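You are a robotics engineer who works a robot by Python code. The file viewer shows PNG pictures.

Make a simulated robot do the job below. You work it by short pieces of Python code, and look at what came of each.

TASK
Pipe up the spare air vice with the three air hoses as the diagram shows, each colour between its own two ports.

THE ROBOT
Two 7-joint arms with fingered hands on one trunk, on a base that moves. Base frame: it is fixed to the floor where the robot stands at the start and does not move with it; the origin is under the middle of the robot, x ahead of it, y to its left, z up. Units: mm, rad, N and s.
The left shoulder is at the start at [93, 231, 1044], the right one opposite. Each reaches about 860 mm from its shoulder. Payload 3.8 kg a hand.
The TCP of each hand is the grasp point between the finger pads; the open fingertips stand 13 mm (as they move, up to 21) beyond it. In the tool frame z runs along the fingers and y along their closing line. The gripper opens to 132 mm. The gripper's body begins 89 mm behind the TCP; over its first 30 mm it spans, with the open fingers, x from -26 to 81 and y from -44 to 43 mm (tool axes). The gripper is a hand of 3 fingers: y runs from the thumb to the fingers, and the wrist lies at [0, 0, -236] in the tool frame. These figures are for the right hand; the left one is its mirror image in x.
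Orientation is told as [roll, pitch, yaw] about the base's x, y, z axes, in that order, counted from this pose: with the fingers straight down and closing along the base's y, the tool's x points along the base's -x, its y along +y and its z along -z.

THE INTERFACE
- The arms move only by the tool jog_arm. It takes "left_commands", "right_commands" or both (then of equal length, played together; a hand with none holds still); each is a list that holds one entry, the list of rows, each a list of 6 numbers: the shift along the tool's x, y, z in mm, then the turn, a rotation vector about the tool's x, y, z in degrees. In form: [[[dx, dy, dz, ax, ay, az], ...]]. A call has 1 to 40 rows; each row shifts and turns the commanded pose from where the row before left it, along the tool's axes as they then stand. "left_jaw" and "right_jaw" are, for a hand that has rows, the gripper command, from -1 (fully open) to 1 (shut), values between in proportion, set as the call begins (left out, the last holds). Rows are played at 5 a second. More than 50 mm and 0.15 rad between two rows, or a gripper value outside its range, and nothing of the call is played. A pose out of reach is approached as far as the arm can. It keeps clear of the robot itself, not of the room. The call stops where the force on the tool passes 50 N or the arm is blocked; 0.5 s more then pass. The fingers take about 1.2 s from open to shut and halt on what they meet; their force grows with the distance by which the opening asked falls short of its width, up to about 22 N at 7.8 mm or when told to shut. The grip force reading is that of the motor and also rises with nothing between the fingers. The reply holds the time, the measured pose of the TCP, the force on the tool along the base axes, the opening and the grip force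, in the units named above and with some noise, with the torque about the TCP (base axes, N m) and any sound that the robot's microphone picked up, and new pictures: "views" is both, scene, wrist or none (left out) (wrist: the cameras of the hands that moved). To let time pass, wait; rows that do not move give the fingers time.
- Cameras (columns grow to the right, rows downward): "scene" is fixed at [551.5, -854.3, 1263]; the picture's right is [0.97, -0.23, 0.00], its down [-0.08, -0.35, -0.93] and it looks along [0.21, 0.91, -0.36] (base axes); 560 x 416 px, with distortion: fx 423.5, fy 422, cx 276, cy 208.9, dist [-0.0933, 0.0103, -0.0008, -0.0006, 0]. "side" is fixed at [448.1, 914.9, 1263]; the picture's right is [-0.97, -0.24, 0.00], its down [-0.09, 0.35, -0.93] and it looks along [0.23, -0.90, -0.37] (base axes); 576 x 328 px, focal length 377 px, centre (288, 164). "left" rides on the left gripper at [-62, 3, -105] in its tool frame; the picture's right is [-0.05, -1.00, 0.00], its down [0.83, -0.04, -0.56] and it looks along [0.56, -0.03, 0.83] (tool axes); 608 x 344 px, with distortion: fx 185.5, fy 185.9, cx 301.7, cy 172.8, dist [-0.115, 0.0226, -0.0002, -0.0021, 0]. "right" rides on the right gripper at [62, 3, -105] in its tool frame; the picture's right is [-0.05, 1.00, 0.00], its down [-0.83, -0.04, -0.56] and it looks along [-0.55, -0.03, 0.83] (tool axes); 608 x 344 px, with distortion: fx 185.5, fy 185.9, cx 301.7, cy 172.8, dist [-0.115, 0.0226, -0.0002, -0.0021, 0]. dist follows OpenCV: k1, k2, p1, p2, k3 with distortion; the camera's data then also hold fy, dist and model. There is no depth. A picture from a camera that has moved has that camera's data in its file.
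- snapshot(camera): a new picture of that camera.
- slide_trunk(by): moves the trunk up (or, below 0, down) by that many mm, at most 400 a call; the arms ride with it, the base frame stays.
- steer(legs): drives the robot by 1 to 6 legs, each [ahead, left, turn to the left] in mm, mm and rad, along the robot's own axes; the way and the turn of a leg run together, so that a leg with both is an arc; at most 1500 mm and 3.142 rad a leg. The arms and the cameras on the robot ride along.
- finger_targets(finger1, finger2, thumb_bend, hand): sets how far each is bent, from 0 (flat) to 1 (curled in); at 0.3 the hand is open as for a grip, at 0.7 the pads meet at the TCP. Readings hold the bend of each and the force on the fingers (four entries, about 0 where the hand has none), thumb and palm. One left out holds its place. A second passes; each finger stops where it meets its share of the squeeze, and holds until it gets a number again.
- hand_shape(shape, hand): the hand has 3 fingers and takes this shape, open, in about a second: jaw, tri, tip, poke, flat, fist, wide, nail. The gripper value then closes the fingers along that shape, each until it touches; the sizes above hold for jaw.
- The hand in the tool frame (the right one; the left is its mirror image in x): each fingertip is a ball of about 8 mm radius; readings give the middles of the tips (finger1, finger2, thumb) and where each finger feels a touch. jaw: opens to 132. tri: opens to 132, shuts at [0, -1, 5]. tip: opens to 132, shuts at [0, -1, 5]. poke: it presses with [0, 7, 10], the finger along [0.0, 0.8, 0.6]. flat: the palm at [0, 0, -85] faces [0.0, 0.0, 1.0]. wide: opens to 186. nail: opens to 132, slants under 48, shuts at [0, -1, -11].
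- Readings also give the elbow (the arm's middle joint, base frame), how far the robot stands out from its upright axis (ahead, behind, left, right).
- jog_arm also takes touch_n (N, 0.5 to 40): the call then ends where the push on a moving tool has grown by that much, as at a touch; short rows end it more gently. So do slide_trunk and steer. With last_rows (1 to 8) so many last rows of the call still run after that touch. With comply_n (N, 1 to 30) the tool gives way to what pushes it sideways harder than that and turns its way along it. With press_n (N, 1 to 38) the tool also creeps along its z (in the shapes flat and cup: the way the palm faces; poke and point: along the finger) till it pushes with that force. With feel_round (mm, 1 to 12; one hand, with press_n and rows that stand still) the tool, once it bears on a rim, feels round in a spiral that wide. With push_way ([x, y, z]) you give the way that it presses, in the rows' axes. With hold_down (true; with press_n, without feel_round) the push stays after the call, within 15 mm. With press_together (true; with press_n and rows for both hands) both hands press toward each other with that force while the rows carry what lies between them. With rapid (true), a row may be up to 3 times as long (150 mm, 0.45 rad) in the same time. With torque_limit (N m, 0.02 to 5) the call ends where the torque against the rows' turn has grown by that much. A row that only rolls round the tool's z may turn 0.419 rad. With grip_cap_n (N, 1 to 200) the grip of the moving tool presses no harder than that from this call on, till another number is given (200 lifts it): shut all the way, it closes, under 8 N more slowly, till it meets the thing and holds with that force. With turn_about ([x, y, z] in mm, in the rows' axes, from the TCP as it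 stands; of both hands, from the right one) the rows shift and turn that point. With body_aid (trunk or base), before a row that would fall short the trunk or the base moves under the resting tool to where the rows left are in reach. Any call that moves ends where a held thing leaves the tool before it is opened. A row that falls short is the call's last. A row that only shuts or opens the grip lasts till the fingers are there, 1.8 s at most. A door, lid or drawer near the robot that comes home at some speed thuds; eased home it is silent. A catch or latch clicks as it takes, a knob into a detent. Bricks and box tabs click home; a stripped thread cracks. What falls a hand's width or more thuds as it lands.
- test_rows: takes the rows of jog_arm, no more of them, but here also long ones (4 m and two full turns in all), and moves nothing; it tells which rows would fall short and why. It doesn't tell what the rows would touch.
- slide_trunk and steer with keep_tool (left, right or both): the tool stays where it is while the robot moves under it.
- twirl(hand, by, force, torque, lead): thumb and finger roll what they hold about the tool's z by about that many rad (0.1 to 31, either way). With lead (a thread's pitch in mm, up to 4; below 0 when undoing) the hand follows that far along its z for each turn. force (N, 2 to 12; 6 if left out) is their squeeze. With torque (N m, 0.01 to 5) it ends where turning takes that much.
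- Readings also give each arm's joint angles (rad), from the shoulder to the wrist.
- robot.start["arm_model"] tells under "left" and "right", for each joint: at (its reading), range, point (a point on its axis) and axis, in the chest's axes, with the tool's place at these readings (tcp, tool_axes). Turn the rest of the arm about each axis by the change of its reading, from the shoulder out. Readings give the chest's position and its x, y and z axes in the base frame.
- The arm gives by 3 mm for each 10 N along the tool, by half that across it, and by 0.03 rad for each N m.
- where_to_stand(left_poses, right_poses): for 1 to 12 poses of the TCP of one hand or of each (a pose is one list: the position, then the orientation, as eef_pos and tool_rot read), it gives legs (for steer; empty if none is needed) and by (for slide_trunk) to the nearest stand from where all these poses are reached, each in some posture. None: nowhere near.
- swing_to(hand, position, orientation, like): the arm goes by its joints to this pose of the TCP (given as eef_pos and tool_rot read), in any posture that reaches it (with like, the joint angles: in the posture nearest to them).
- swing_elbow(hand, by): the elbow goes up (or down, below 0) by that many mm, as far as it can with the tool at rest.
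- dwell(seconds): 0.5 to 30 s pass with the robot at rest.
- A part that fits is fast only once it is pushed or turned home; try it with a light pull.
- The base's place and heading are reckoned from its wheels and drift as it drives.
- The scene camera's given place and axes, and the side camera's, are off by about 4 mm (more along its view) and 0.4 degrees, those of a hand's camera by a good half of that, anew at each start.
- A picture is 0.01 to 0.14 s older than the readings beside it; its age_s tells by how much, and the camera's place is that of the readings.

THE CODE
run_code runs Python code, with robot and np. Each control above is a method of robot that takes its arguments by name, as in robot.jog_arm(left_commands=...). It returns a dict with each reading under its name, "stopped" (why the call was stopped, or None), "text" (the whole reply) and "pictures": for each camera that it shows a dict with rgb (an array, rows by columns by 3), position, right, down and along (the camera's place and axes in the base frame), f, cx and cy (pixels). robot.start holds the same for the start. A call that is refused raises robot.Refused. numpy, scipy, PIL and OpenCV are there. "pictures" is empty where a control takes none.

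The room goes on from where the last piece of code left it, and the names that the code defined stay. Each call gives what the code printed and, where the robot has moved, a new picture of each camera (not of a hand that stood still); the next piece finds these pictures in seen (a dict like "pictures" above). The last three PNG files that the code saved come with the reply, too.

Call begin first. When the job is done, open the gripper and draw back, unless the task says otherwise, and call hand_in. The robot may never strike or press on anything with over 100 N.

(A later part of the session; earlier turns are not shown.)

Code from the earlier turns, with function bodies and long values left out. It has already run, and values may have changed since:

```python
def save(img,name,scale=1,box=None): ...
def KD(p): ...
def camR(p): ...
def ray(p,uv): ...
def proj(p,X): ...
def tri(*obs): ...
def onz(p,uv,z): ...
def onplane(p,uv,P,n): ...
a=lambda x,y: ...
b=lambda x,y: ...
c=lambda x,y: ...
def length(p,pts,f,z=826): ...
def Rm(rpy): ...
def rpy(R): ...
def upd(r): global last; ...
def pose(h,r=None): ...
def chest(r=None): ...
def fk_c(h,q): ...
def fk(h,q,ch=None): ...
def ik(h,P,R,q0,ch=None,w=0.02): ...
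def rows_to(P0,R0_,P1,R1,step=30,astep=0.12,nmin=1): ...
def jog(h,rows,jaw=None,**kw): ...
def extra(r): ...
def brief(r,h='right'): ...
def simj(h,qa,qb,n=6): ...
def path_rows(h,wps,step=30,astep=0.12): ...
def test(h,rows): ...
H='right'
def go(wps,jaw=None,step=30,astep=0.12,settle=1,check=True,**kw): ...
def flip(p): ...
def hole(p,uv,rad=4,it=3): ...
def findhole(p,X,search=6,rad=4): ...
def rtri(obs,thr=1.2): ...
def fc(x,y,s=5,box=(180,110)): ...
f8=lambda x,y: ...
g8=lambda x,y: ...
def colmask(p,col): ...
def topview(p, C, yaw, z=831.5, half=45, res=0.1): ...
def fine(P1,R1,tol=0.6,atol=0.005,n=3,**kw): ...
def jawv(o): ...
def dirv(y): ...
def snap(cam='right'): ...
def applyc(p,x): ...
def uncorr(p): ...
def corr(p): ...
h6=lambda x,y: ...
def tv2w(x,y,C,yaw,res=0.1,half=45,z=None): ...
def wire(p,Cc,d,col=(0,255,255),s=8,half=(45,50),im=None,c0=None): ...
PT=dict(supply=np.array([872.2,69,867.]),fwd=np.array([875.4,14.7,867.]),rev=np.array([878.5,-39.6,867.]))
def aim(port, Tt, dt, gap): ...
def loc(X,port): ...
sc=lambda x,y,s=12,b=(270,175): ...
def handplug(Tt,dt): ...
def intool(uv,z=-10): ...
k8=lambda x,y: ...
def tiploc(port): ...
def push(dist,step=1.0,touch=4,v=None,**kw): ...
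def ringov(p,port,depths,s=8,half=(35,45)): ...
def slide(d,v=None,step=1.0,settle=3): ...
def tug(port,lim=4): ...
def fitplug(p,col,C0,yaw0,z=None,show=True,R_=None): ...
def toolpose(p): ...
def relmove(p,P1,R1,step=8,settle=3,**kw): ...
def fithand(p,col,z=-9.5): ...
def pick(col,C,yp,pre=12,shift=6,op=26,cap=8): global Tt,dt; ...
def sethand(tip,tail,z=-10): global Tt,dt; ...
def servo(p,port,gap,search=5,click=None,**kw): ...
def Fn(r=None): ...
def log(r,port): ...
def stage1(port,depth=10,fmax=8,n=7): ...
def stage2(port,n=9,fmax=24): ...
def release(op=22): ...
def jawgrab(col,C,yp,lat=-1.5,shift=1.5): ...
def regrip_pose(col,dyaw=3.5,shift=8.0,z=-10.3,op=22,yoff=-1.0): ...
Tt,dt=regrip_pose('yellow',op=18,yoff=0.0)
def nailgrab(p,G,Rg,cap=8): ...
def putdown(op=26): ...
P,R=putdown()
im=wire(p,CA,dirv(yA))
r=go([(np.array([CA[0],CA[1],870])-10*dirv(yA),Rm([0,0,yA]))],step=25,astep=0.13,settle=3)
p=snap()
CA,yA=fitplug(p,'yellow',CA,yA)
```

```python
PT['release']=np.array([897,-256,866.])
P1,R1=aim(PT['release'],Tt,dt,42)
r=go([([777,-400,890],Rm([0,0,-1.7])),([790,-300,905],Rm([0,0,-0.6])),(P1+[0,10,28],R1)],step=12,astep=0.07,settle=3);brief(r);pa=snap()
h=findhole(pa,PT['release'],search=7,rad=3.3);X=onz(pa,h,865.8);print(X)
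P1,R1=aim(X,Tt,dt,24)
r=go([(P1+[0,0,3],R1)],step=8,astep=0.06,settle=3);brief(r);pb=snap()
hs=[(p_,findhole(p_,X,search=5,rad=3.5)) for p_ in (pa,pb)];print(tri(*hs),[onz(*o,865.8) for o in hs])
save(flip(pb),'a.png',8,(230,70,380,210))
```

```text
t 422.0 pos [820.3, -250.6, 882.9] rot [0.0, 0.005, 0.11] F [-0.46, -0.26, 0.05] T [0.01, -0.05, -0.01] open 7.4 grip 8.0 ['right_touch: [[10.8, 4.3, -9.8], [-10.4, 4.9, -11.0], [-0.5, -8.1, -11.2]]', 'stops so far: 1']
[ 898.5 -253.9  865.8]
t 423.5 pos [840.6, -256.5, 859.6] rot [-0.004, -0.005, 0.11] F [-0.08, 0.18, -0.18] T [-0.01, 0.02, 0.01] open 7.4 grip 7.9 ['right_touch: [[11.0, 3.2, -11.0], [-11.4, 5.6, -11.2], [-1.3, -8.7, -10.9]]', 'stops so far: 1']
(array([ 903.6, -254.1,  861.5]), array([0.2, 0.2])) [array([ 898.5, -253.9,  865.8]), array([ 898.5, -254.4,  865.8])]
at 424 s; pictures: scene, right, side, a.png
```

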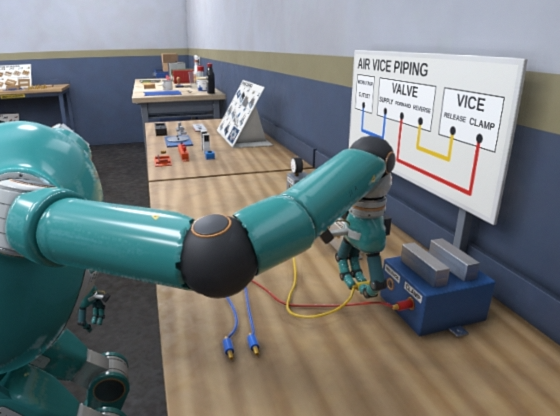

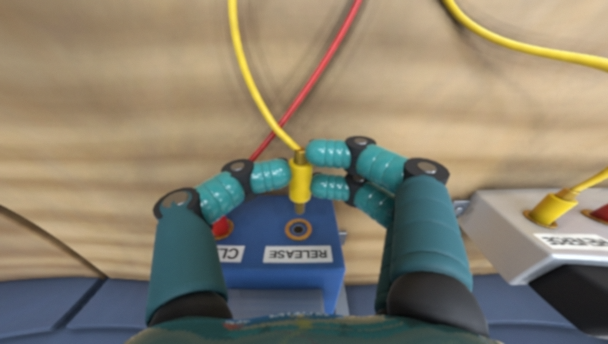

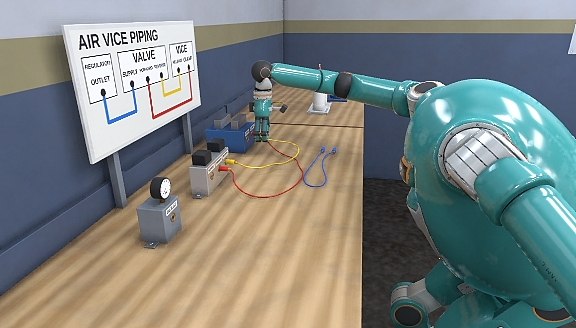

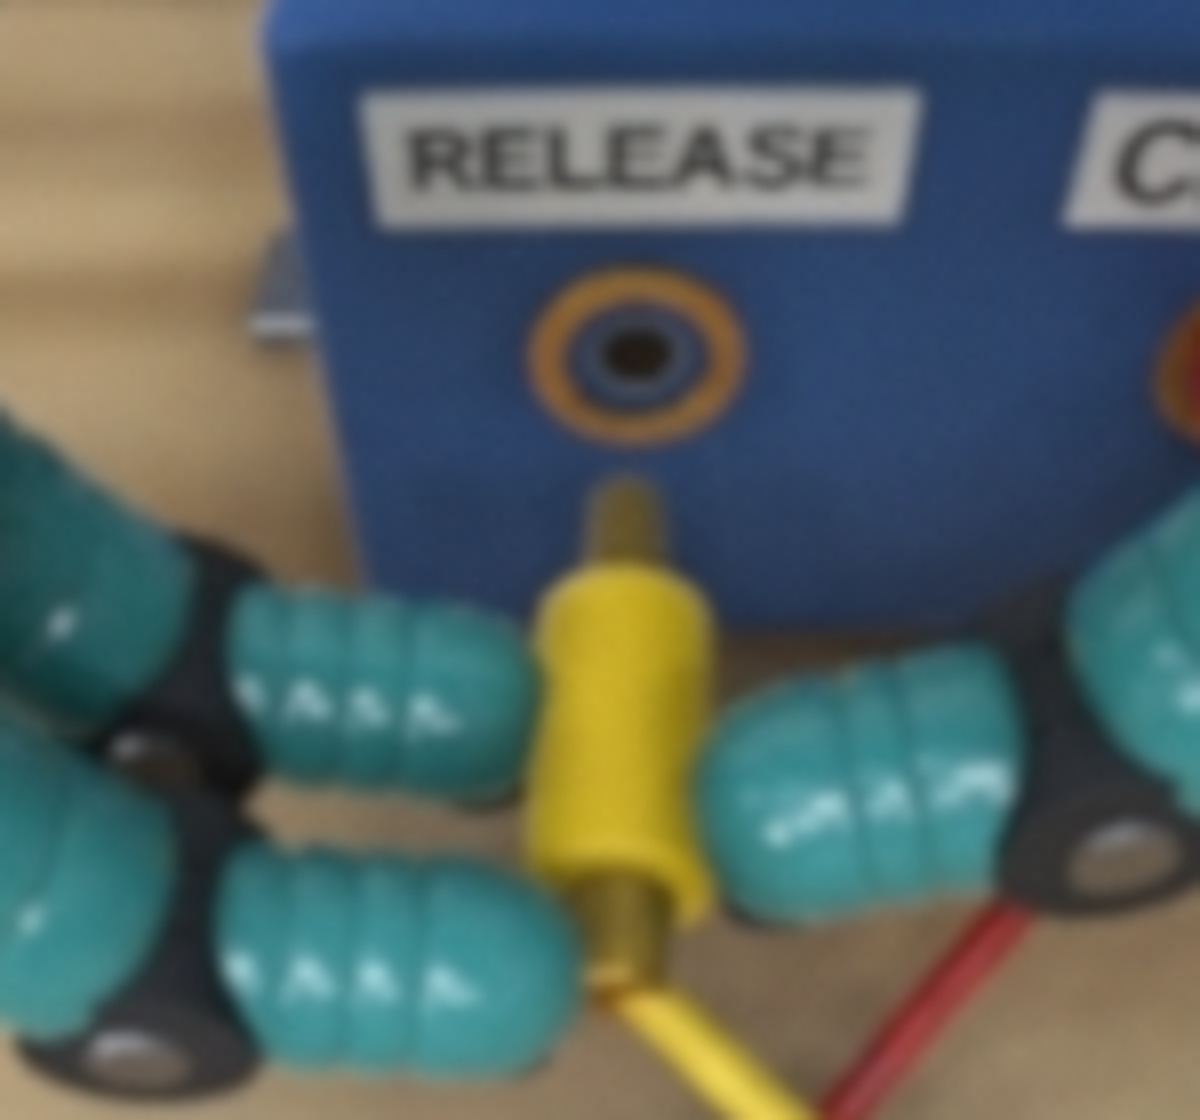

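```python
sethand((627,497),(620,985),-10.7)
PT['release']=np.array([898.8,-254.2,865.4])
r,X=servo(pb,PT['release'],13);pd_=snap()
r,X=servo(pd_,X,4);brief(r);PT['release']=X;log(r,X)
p=snap();save(flip(p),'b.png',10,(255,90,355,200))
dz=tiploc(X)[2]
if abs(dz)>0.8: r=slide(-dz*0.6,v=[0,0,1],settle=1)
r=stage1(PT['release'],depth=7,n=7)
p=snap();save(flip(p),'a.png',8,(230,90,380,210))
```

```text
Tt [-34.1  -2.7 -10.7] len 47.7 yaw -3.9
hole seen [ 898.9 -254.4  865.4] off [ 0.1 -0.2  0. ]
hole seen [ 899.5 -254.5  865.4] off [ 0.6 -0.1  0. ]
t 425.9 pos [861.0, -257.0, 854.6] rot [-0.008, 0.009, 0.129] F [-0.31, -0.08, 0.21] T [0.0, -0.02, -0.01] open 7.4 grip 7.7 ['right_touch: [[10.2, 4.6, -10.6], [-11.2, 6.4, -11.0], [-1.6, -8.4, -11.0]]', 'stops so far: 1']
  tip [-4.3 -0.5 -0.4] F [-0.31, -0.08, 0.21] T [0.0, -0.02, -0.01] ['right_touch: [[10.2, 4.6, -10.6], [-11.2, 6.4, -11.0], [-1.6, -8.4, -11.0]]']
  tip [-2.3 -1.6 -0.2] F [-0.02, -0.03, -0.25] T [-0.02, 0.04, 0.04] ['right_touch: [[10.7, 3.9, -9.9], [-11.0, 6.6, -11.4], [-1.0, -8.1, -11.3]]']
  tip [-0.2 -0.9 -0.4] F [0.22, 0.25, 0.02] T [-0.02, 0.03, -0.03] ['right_touch: [[11.2, 4.2, -10.9], [-11.3, 6.3, -10.6], [-1.1, -7.9, -11.4]]']
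  tip [-0.5 -2.3  0.5] F [-0.39, -0.83, -0.02] T [0.02, 0.0, 0.01] ['right_touch: [[10.7, 4.0, -9.7], [-10.7, 6.5, -10.6], [0.5, -7.7, -10.7]]']
  tip [ 3.3 -1.5 -0.7] F [-1.37, 0.17, 0.25] T [0.02, 0.0, 0.0] ['right_touch: [[10.9, 3.7, -10.1], [-11.0, 5.8, -11.4], [0.1, -7.6, -11.7]]']
  tip [ 4.8 -1.3 -0.5] F [-4.45, 0.58, -0.16] T [-0.02, -0.04, 0.02] ['right_touch: [[10.9, 3.6, -9.9], [-11.4, 6.0, -10.9], [-0.5, -7.0, -10.7]]']
  tip [ 7.9 -0.6  0.2] F [-3.5, 0.44, -0.25] T [0.04, -0.07, 0.01] ['right_touch: [[11.5, 4.4, -9.8], [-11.2, 5.4, -11.2], [0.2, -7.2, -11.4]]']
at 432 s; pictures: scene, right, side, b.png, a.png
```

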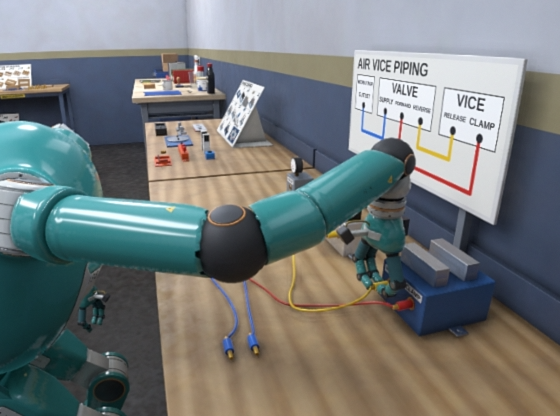

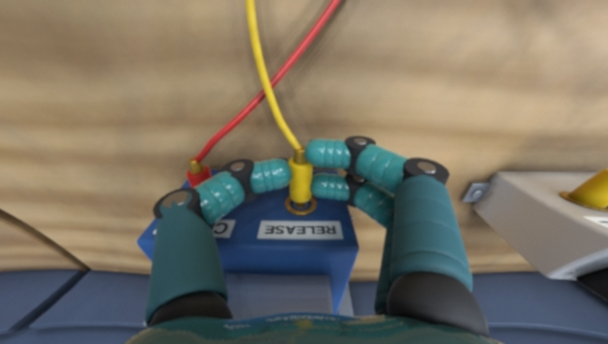

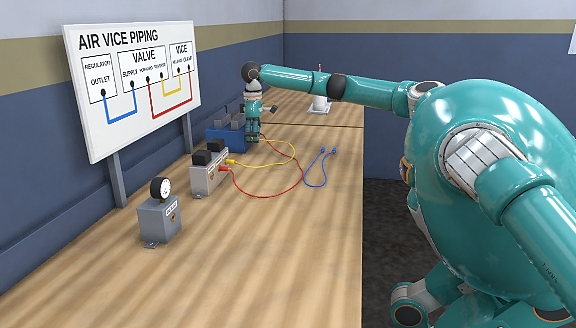

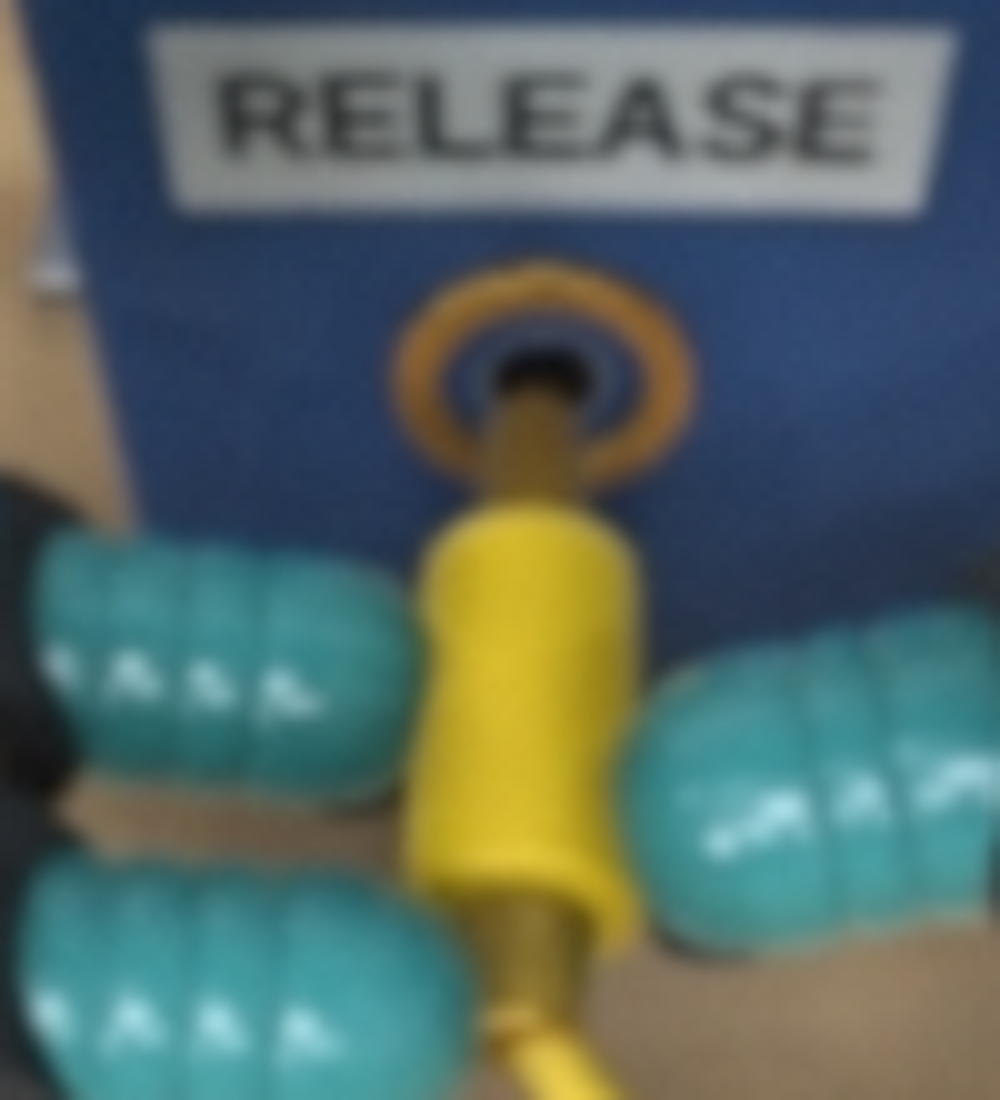

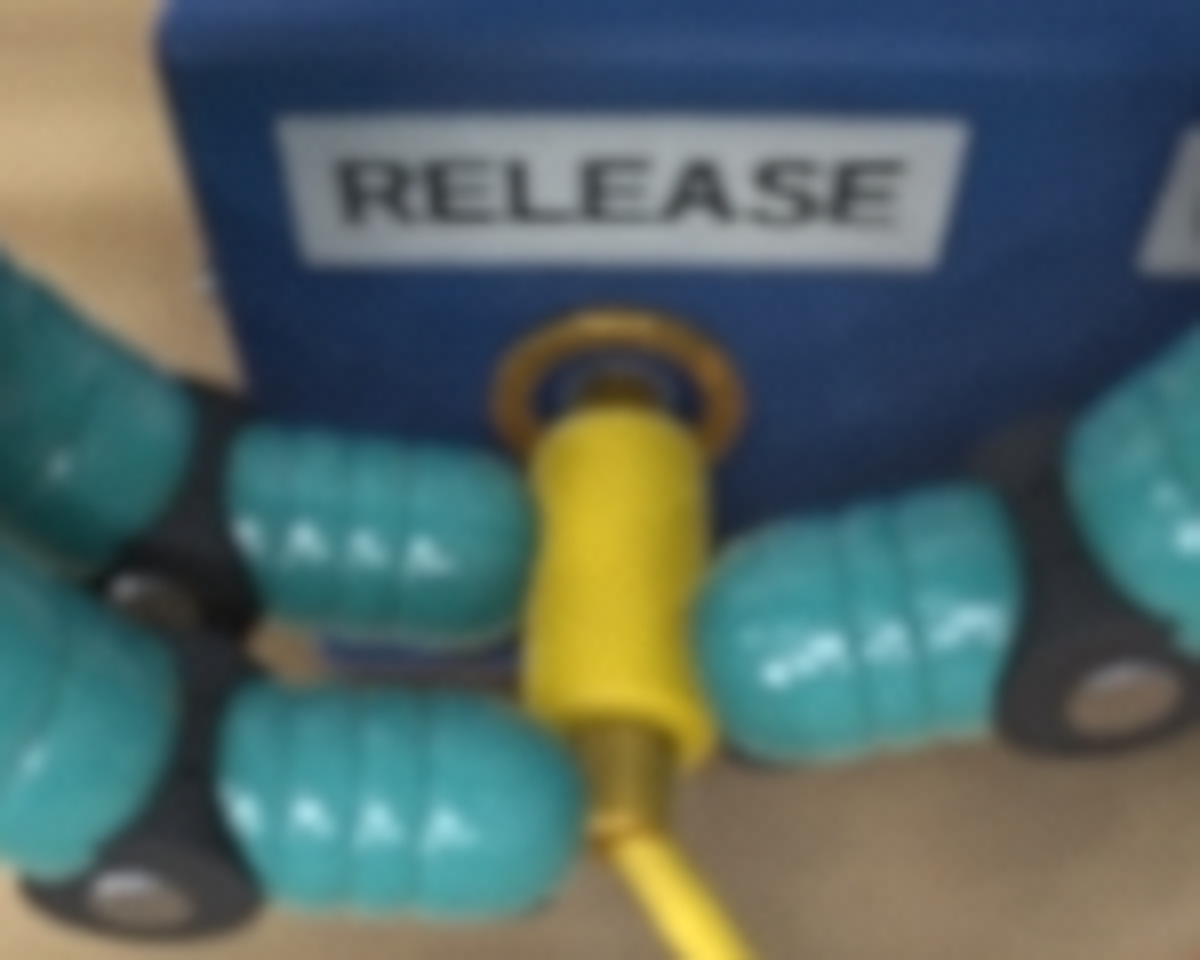

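```python
print(stage2(PT['release'],fmax=22))
```

```text
tip [ 7.9 -0.7  0.1] F [-3.33, 0.17, 0.24] T [0.02, 0.0, 0.01] ['right_touch: [[11.4, 4.2, -9.2], [-11.2, 5.7, -11.3], [0.0, -7.2, -10.8]]']
  tip [ 8.7 -1.6 -0.2] F [-4.91, 0.48, 0.19] T [-0.02, -0.04, 0.0] ['right_touch: [[10.9, 4.5, -9.4], [-11.5, 6.1, -11.2], [0.2, -7.0, -11.0]]']
  tip [ 9.5 -2.  -1. ] F [-8.32, 0.57, 0.27] T [-0.01, -0.1, 0.0] ['right_touch: [[10.9, 3.6, -10.6], [-11.3, 6.0, -10.1], [-0.5, -7.2, -11.0]]']
  tip [ 9.4 -1.9 -0.2] F [-10.07, 1.48, 0.13] T [-0.05, -0.15, 0.07] ['right_touch: [[9.7, 3.9, -10.2], [-11.0, 5.8, -11.1], [0.6, -6.5, -11.2]]']
  tip [10.5 -1.1  0. ] F [-13.33, 0.73, 0.32] T [0.0, -0.11, 0.03] ['right_touch: [[9.4, 3.6, -9.9], [-10.5, 6.2, -11.3], [0.1, -6.8, -10.4]]']
  tip [13.5 -1.4  0. ] F [-11.31, 1.22, -0.29] T [0.03, -0.09, 0.01] ['right_touch: [[10.2, 3.9, -9.8], [-10.9, 6.0, -10.7], [0.6, -6.9, -10.9]]']
  tip [16.4 -0.5  0.5] F [-11.24, 0.64, 0.15] T [0.0, -0.09, 0.04] ['right_touch: [[9.5, 4.1, -10.3], [-10.4, 5.1, -11.3], [0.7, -6.6, -10.8]]', 'heard: snap']
  tip [16.6 -0.5  0.6] F [-14.23, 1.68, 0.56] T [0.03, -0.13, 0.02] ['right_touch: [[9.8, 4.2, -9.5], [-11.3, 6.6, -11.2], [0.3, -7.4, -10.8]]']
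  tip [16.2 -0.5  0.8] F [-6.62, 0.89, 0.55] []
  tip [16.  -0.5  0.8] F [-3.97, 1.59, 0.22] []
  tip [15.8 -0.7  0.6] F [1.76, 0.62, 0.53] []
  tip [15.7 -0.5  0.6] F [3.2, -0.29, -0.08] []
  tip [15.4 -0.5  0.6] F [6.27, 0.69, -0.01] []
  tip [15.7 -0.7  0.2] F [2.43, 1.43, 1.23] T [-0.02, -0.01, 0.04] ['right_touch: [[11.2, 4.3, -9.9], [-11.8, 5.5, -11.6], [0.0, -7.1, -11.1]]']
True
at 446 s; pictures: scene, right, side, a.png
```

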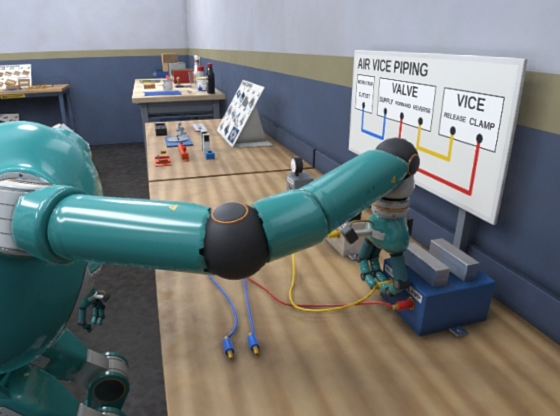

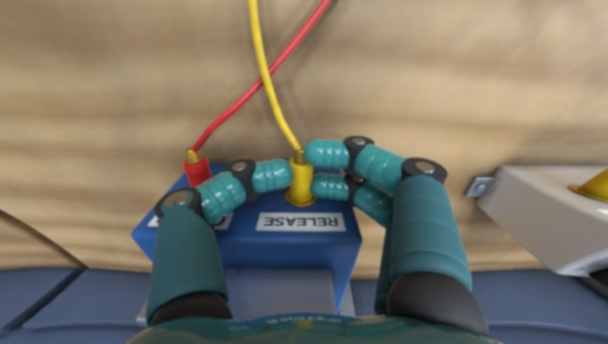

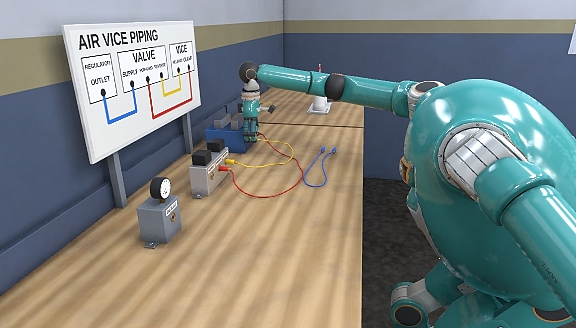

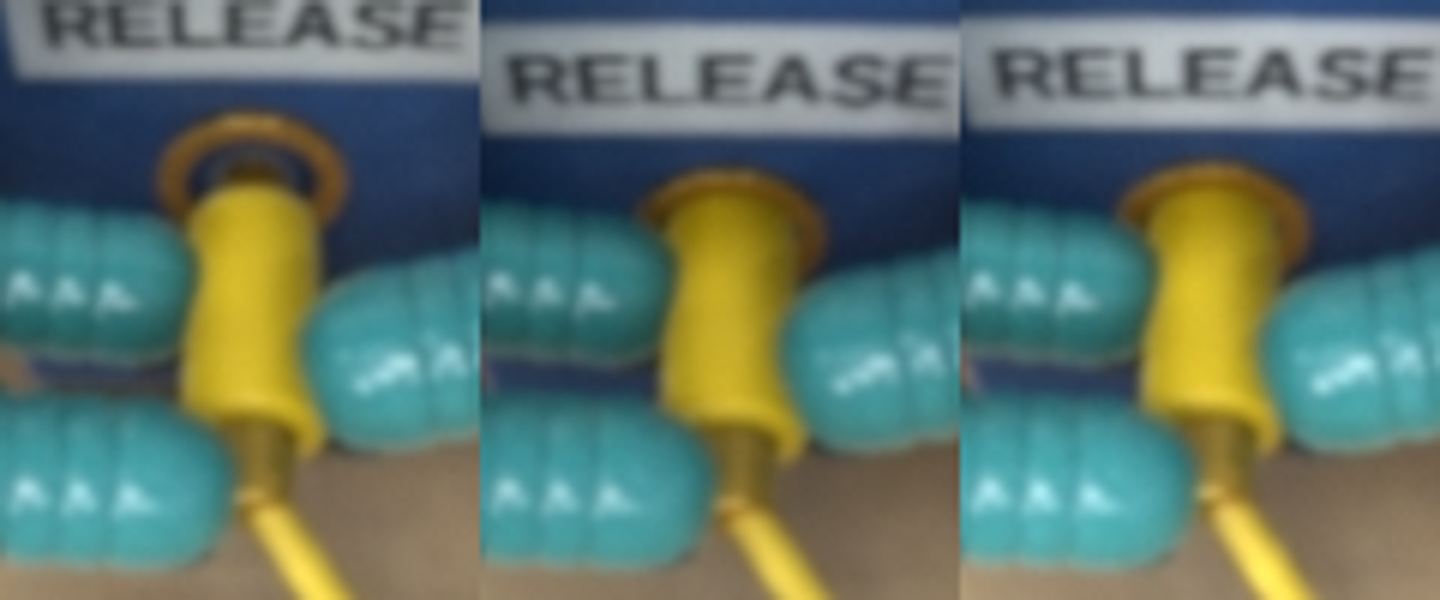

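```python
r=slide(0.8)
p=release(op=21);save(flip(p),'b.png',6,(230,90,380,210))
r=go([([720,-290,940],Rm([0,0,-0.7]))],step=25,astep=0.13)
r=upd(robot.hand_shape(shape='jaw',hand=H))
yb=np.radians(-87)
r=go([([612,-303,885],Rm([0,0,yb]))],jaw=jawv(75),step=20,astep=0.12,settle=3);brief(r);print(r['right_joint angles'],r['right_elbow'])
p=snap()
CB,yB=fitplug(p,'blue',[641,-309],yb);CA,yA=fitplug(p,'blue',[602,-311],yb);print(CB,yB,CA,yA)
save(np.hstack([wire(p,CB,dirv(yB),col=(255,255,0)),wire(p,CA,dirv(yA),col=(255,255,0))]),'a.png')
```

```text
t 449.5 pos [881.0, -256.2, 855.2] rot [-0.006, 0.008, 0.13] F [0.33, 0.09, 0.06] T [-0.03, 0.0, -0.01] open 20.8 grip 0.0 ['stops so far: 1']
t 452.2 pos [854.5, -258.2, 904.7] rot [-0.008, 0.007, 0.127] F [0.8, 0.1, 0.5] T [0.01, -0.03, 0.01] open 20.8 grip 0.1 ['stops so far: 1']
t 457.3 pos [612.0, -302.3, 885.1] rot [0.0, -0.009, -1.521] F [-0.26, 0.12, -0.09] T [-0.02, -0.02, 0.05] open 75.6 grip 0.0 ['stops so far: 1']
[1.707, 1.915, -0.963, 2.288, 1.902, -1.543, 0.862] [407.6, -518.5, 1124.2]
[ 643.4 -310.5  828. ] -1.531182097893189 [ 604.6 -311.9  828. ] -1.5260722608683697
at 457 s; pictures: scene, right, side, b.png, a.png
```

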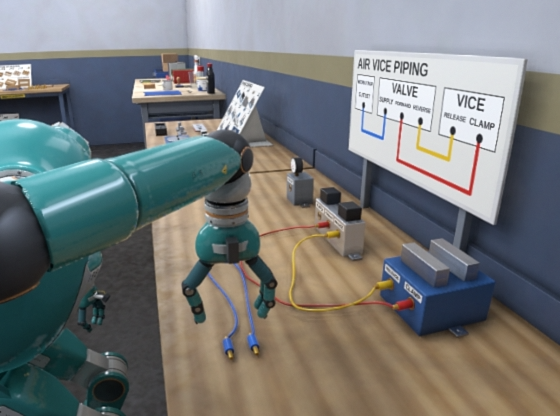

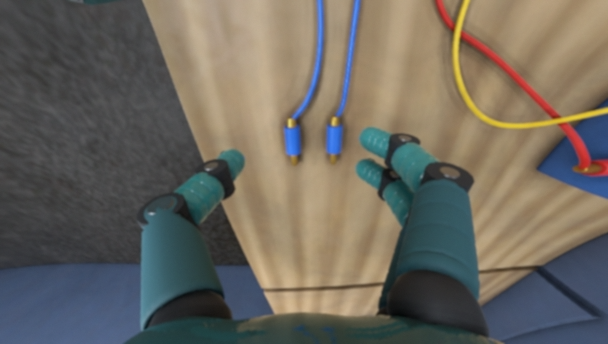

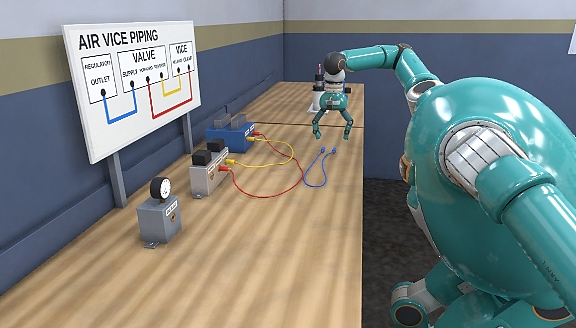

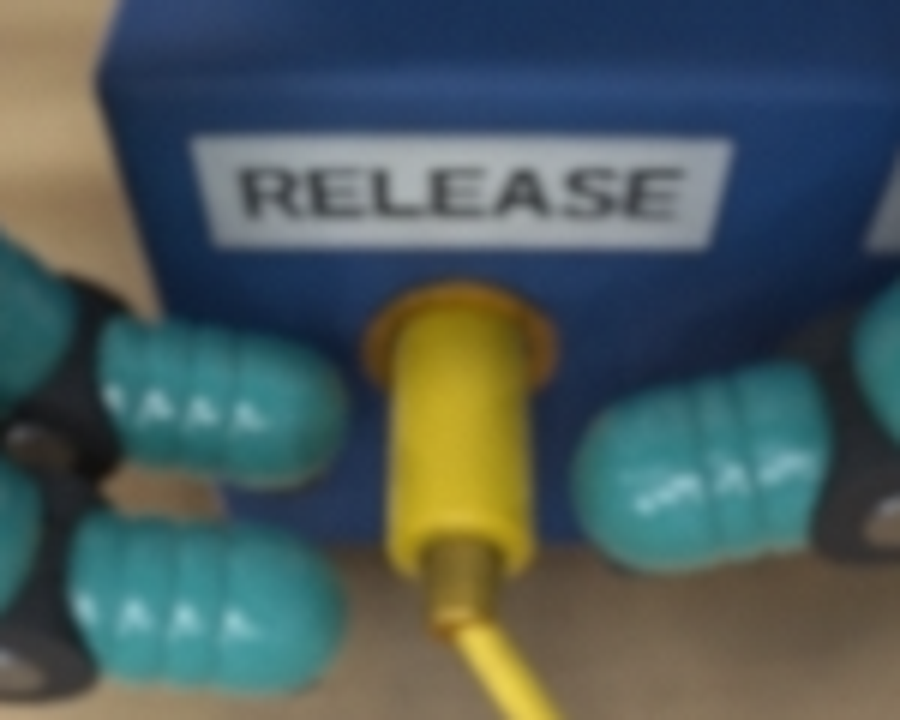

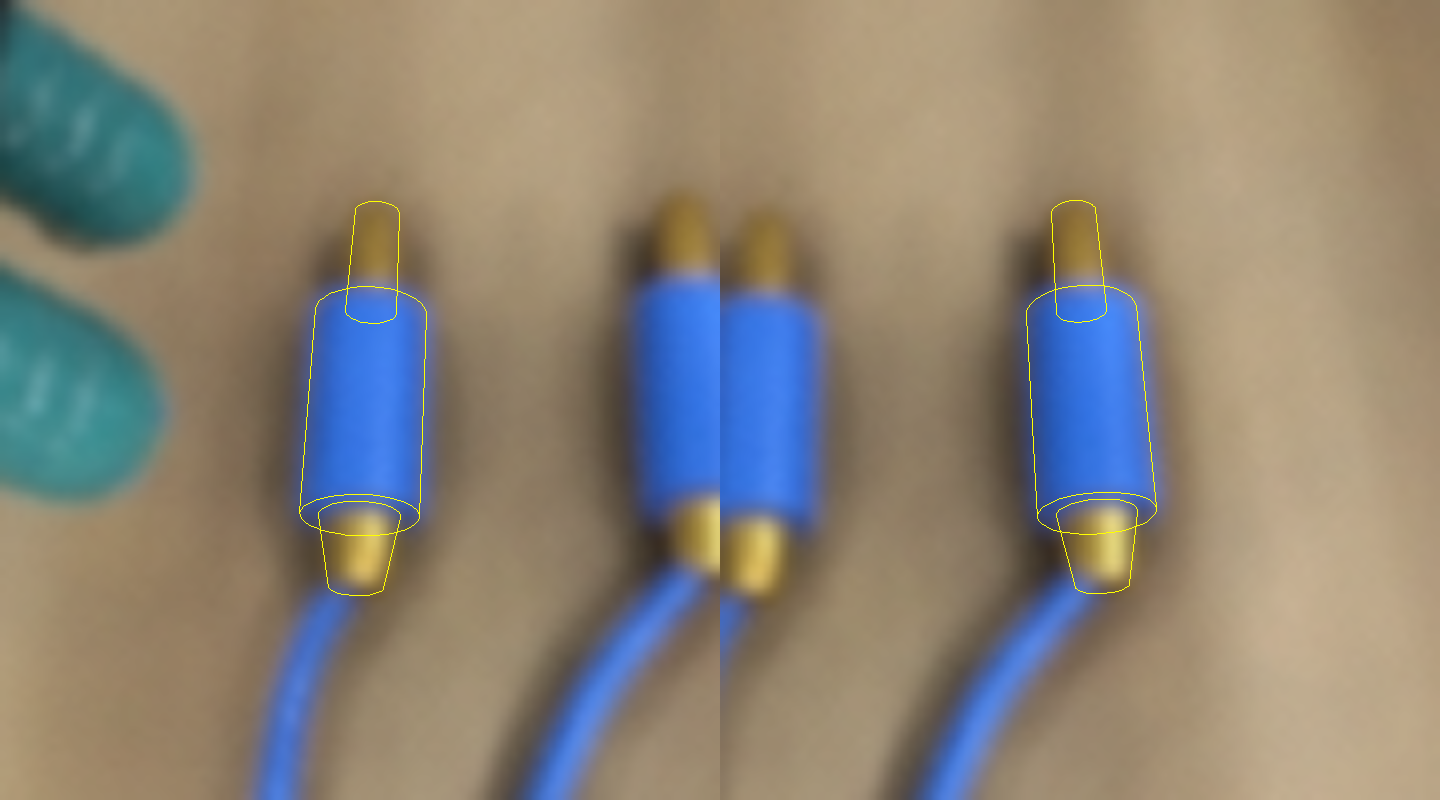

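```python
r=jawgrab('blue',CB,yB,lat=1.0)
```

```text
t 459.1 pos [643.2, -308.3, 859.4] rot [0.0, -0.001, -1.53] F [0.0, -0.14, 0.11] T [0.0, 0.03, -0.03] open 20.9 grip 0.0 ['stops so far: 1']
t 462.8 pos [643.5, -311.8, 833.9] rot [0.0, 0.0, -1.521] F [0.0, 0.0, -0.2] T [0.0, 0.02, 0.0] open 21.8 grip 0.0 ['right_touch: [-, -, [0.1, -22.5, 15.0]]', 'stops so far: 1', "stopped in row 11 (right hand): the force on the tool changed by as much as was asked; the commanded pose now lies on the row's line, as far along as the tool got"]
at 463 s; pictures: scene, right, side, a.png
```

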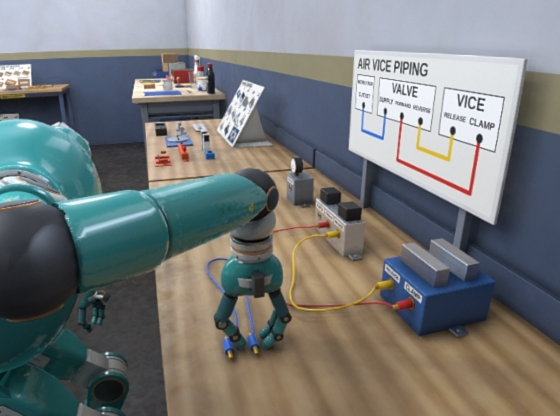

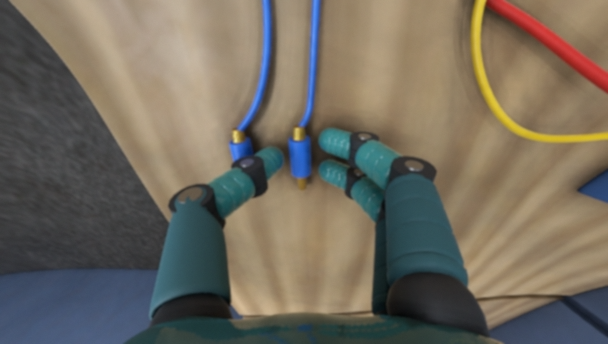

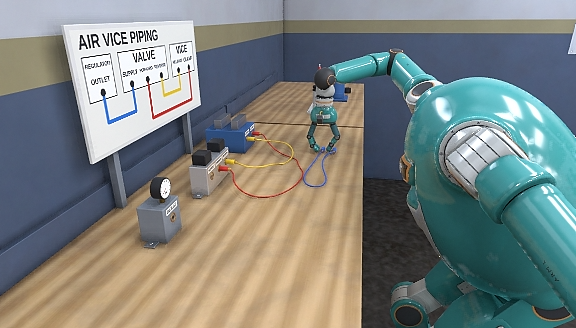

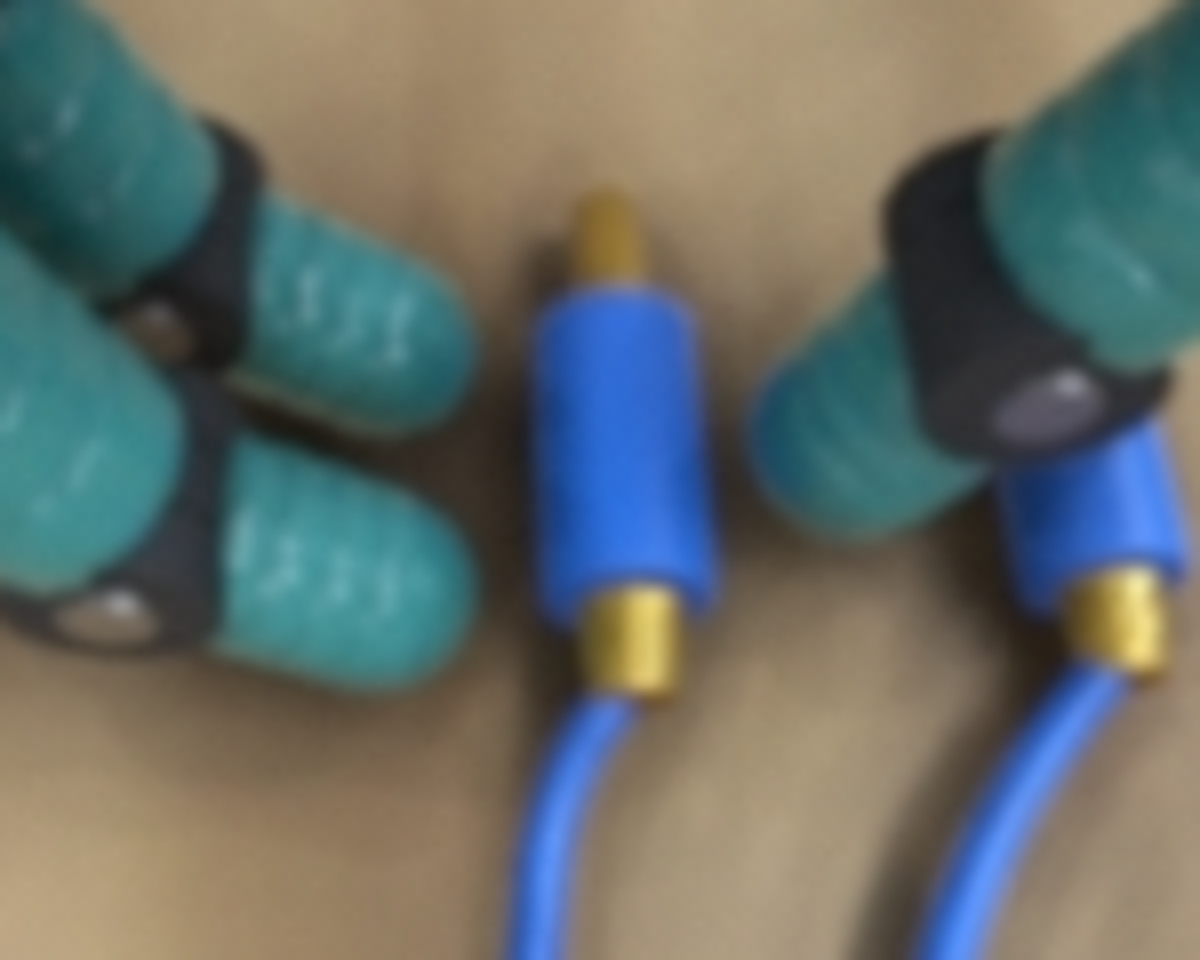

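```python
r=jog(H,[[0]*6]*9,jaw=1,grip_cap_n=6);brief(r)
P,R=pose(H)
r=go([(P+[0,0,4],R),([695,-365,P[2]+4],Rm([0,0,np.radians(-105)])),([695,-365,P[2]+1.5],None)],step=10,astep=0.07,settle=2);brief(r)
r=jog(H,[[0]*6]*6,jaw=jawv(30));brief(r)
P,R=pose(H)
r=go([(P+[0,0,45],R)],step=10,settle=1)
r=upd(robot.hand_shape(shape='nail',hand=H))
r=jog(H,[[0]*6]*7,jaw=jawv(30));brief(r)
p=snap();CB,yB=fitplug(p,'blue',P,rpy(R)[2]);print(CB,yB)
save(wire(p,CB,dirv(yB),col=(255,255,0)),'a.png')
```

```text
t 464.8 pos [643.5, -311.8, 833.8] rot [0.0, 0.0, -1.521] F [0.22, -0.06, 0.41] T [-0.01, 0.0, 0.01] open 9.9 grip 5.9 ['right_touch: [[11.3, 6.7, 7.7], [-11.8, 6.7, 7.2], [0.3, -6.9, 5.8]]', 'stops so far: 1']
t 467.3 pos [694.6, -365.1, 835.7] rot [-0.005, 0.005, -1.832] F [0.19, 0.47, -0.1] T [0.02, -0.01, 0.01] open 9.9 grip 6.4 ['right_touch: [[11.0, 7.1, 8.1], [-11.9, 7.4, 6.9], [0.4, -7.0, 6.1]]', 'stops so far: 1']
t 469.5 pos [694.9, -365.0, 836.0] rot [-0.005, 0.005, -1.832] F [0.06, 0.25, -0.02] T [0.02, 0.01, -0.02] open 29.2 grip 0.1 ['stops so far: 1']
t 475.2 pos [694.0, -367.7, 881.6] rot [-0.004, 0.006, -1.83] F [0.15, -0.07, -0.13] T [-0.01, -0.01, -0.01] open 31.3 grip 0.0 ['stops so far: 1']
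[ 694.9 -362.2  828. ] -1.6023290492017292
at 475 s; pictures: scene, right, side, a.png
```

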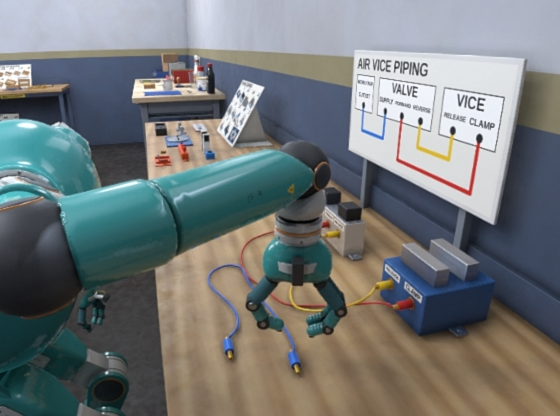

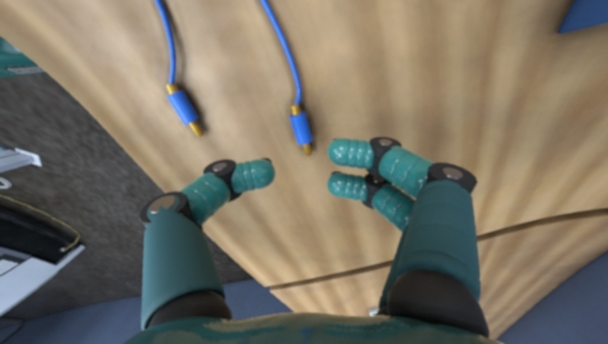

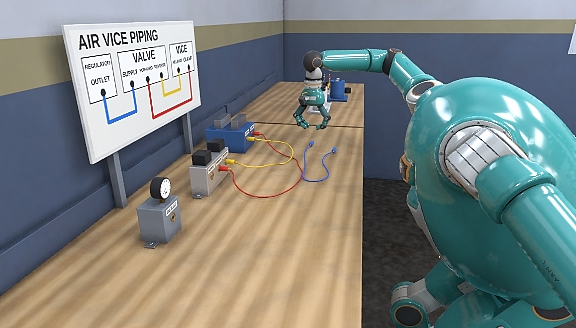

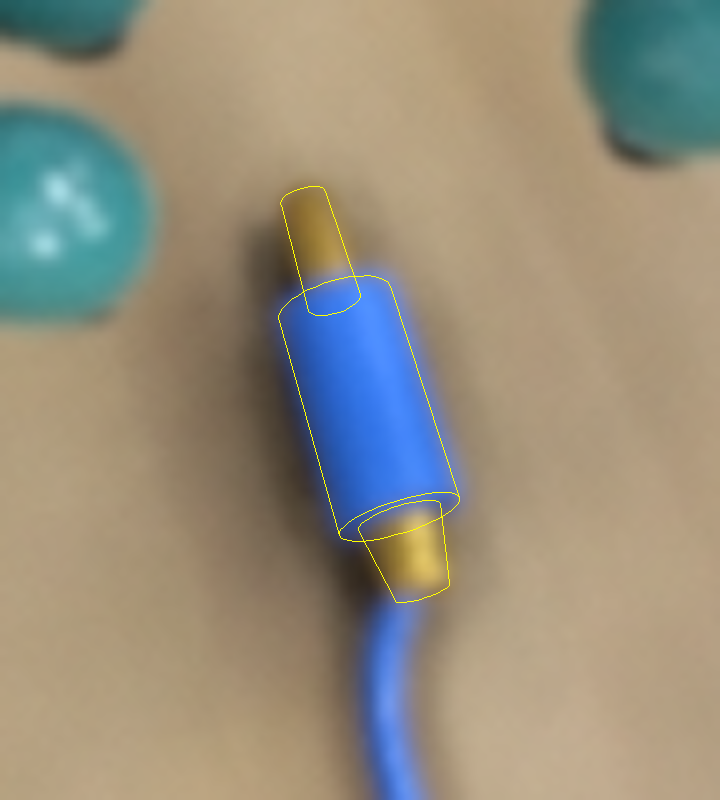

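```python
pick('blue',CB,yB,pre=4,shift=6)
```

```text
t 478.2 pos [696.1, -354.0, 828.2] rot [-0.005, -0.003, -1.535] F [0.04, 0.08, 0.14] T [0.04, 0.03, 0.04] open 25.4 grip 0.1 ['stops so far: 1']
refit [ 695.2 -363.   828. ] -1.6098191892370608 corr [-0.7 -3.9  0.2]
t 481.1 pos [695.6, -358.2, 817.4] rot [0.001, 0.0, -1.537] F [-0.2, -0.2, 0.0] T [0.01, 0.04, -0.02] open 25.5 grip 0.1 ['right_touch: [-, -, [0.1, -21.8, -2.7]]', 'stops so far: 1', "stopped in row 7 (right hand): the force on the tool changed by as much as was asked; the commanded pose now lies on the row's line, as far along as the tool got"]
t 484.4 pos [695.2, -357.6, 815.6] rot [0.003, 0.0, -1.537] F [0.4, 0.13, 2.91] T [-0.04, -0.03, -0.03] open 8.1 grip 7.5 ['right_touch: [[10.7, 6.3, -7.7], [-10.8, 6.2, -10.0], [0.1, -9.4, -11.0]]', 'stops so far: 1']
t 485.8 pos [694.2, -359.1, 831.1] rot [0.003, 0.0, -1.537] F [-0.14, -0.1, -0.63] T [0.0, 0.01, 0.0] open 8.2 grip 8.0 ['right_touch: [[10.8, 2.6, -10.8], [-11.5, 5.4, -10.6], [0.9, -7.3, -11.1]]', 'stops so far: 1']
[[11.6, 9.5, -11.4], [-12.4, 10.9, -11.6], [0.4, -15.3, -11.9]] [1.7, 3.9, 0.0, 0.1, 6.9, 0.0]
in hand: centre [-7.2 -1.3 -9.5] yaw deg -2.9
at 486 s; pictures: scene, right, side, a.png
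```

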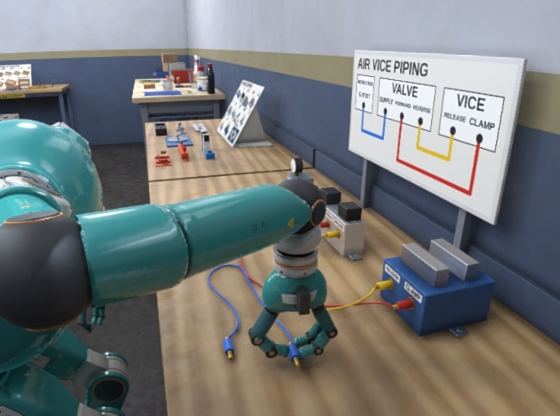

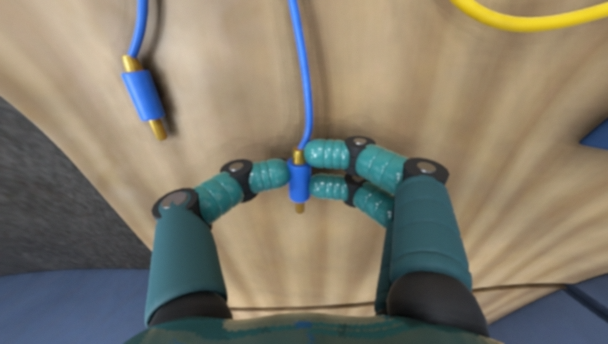

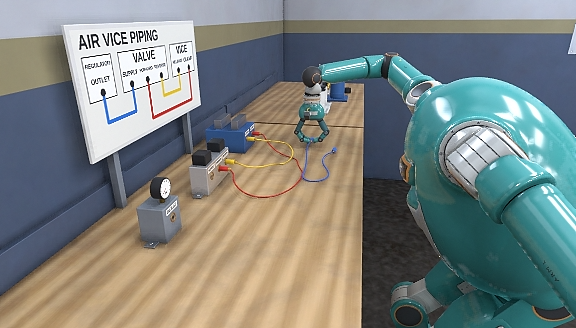

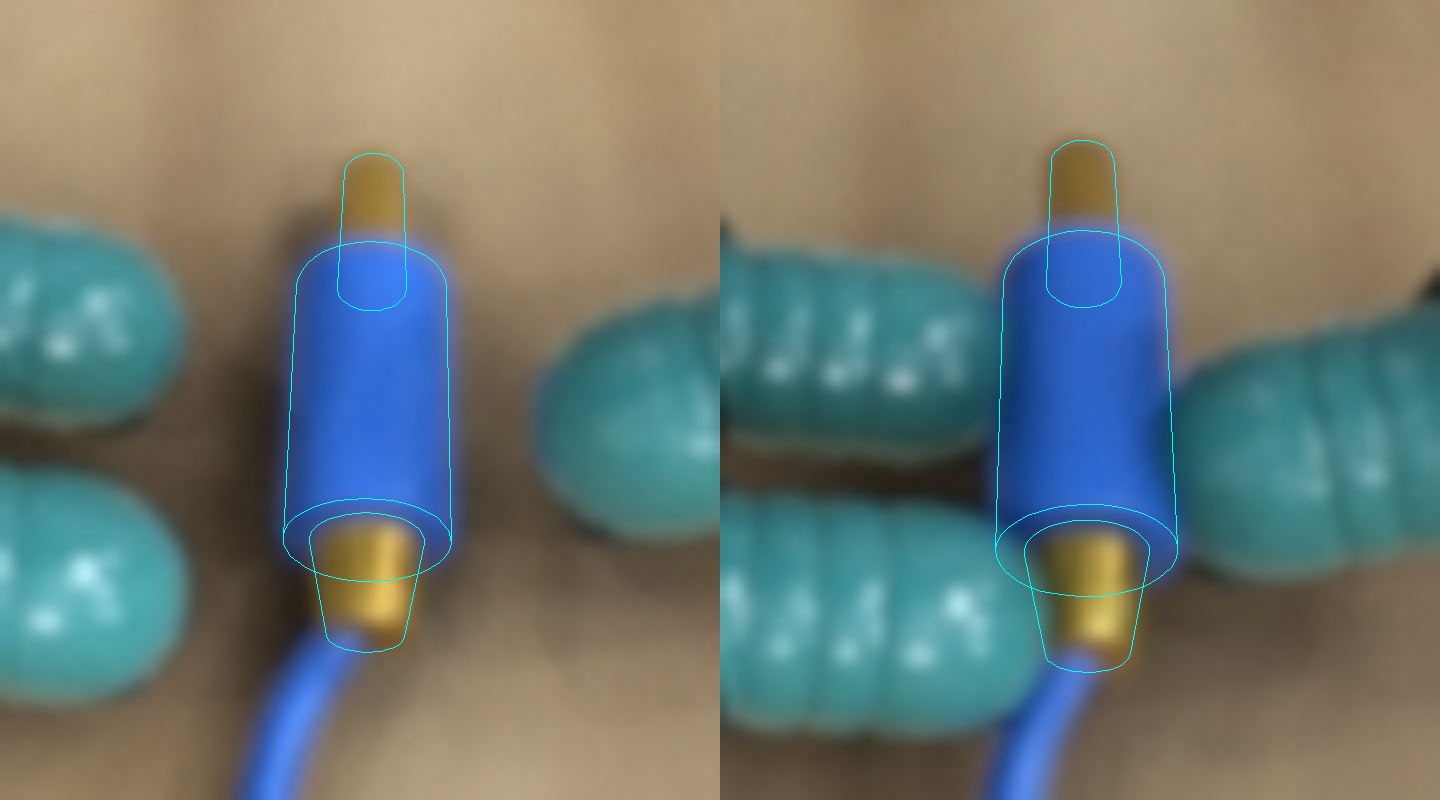

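```python
r=go([([690,-335,930],Rm([0,0,-0.9])),([690,-170,985],Rm([0,0,0.0])),([670,60,975],Rm([0,0,0.3]))],step=15,astep=0.07,settle=2);brief(r)
```

```text
t 494.3 pos [671.2, 61.3, 975.1] rot [0.001, 0.001, 0.296] F [0.2, -0.67, -0.3] T [0.0, -0.02, -0.02] open 8.2 grip 8.4 ['right_touch: [[12.0, 2.8, -11.1], [-10.9, 4.8, -11.1], [0.4, -7.9, -10.5]]', 'stops so far: 1']
at 494 s; pictures: scene, right, side
```

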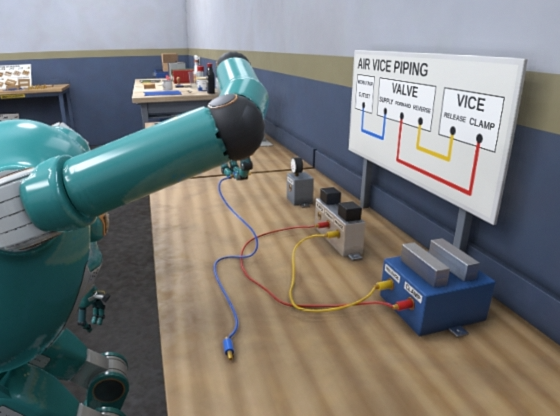

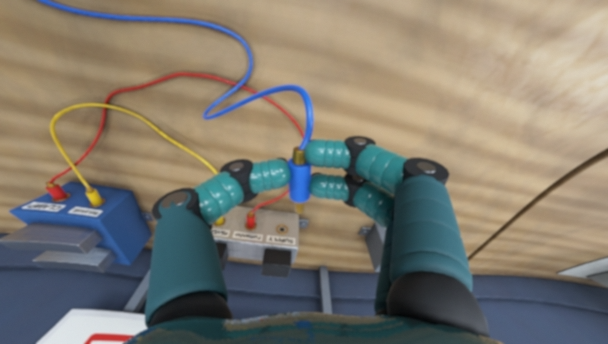

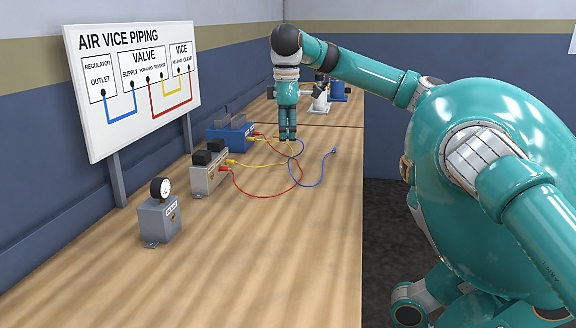

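```python
r=go([([635,90,935],Rm([0,0,0.3]))],step=15,settle=1);brief(r)
r=upd(robot.steer(legs=[[0,350,0]]));brief(r);print(r['robot x, y, heading'])
```

```text
t 495.7 pos [634.9, 88.4, 936.8] rot [-0.002, 0.0, 0.306] F [-0.2, 0.0, 0.2] T [-0.01, 0.0, 0.01] open 8.2 grip 7.8 ['right_touch: [[11.1, 2.7, -10.7], [-10.4, 5.7, -10.7], [0.1, -7.8, -11.1]]', 'stops so far: 1']
t 499.2 pos [613.9, 440.2, 937.2] rot [-0.002, 0.002, 0.309] F [0.0, -0.5, -0.6] T [-0.03, 0.03, 0.0] open 8.2 grip 8.6 ['right_touch: [[10.8, 3.1, -10.2], [-11.6, 4.8, -10.5], [-0.2, -7.8, -11.2]]', 'stops so far: 1']
[192.4, 358.5, 0.066]
at 499 s; pictures: scene, right, left, side
```

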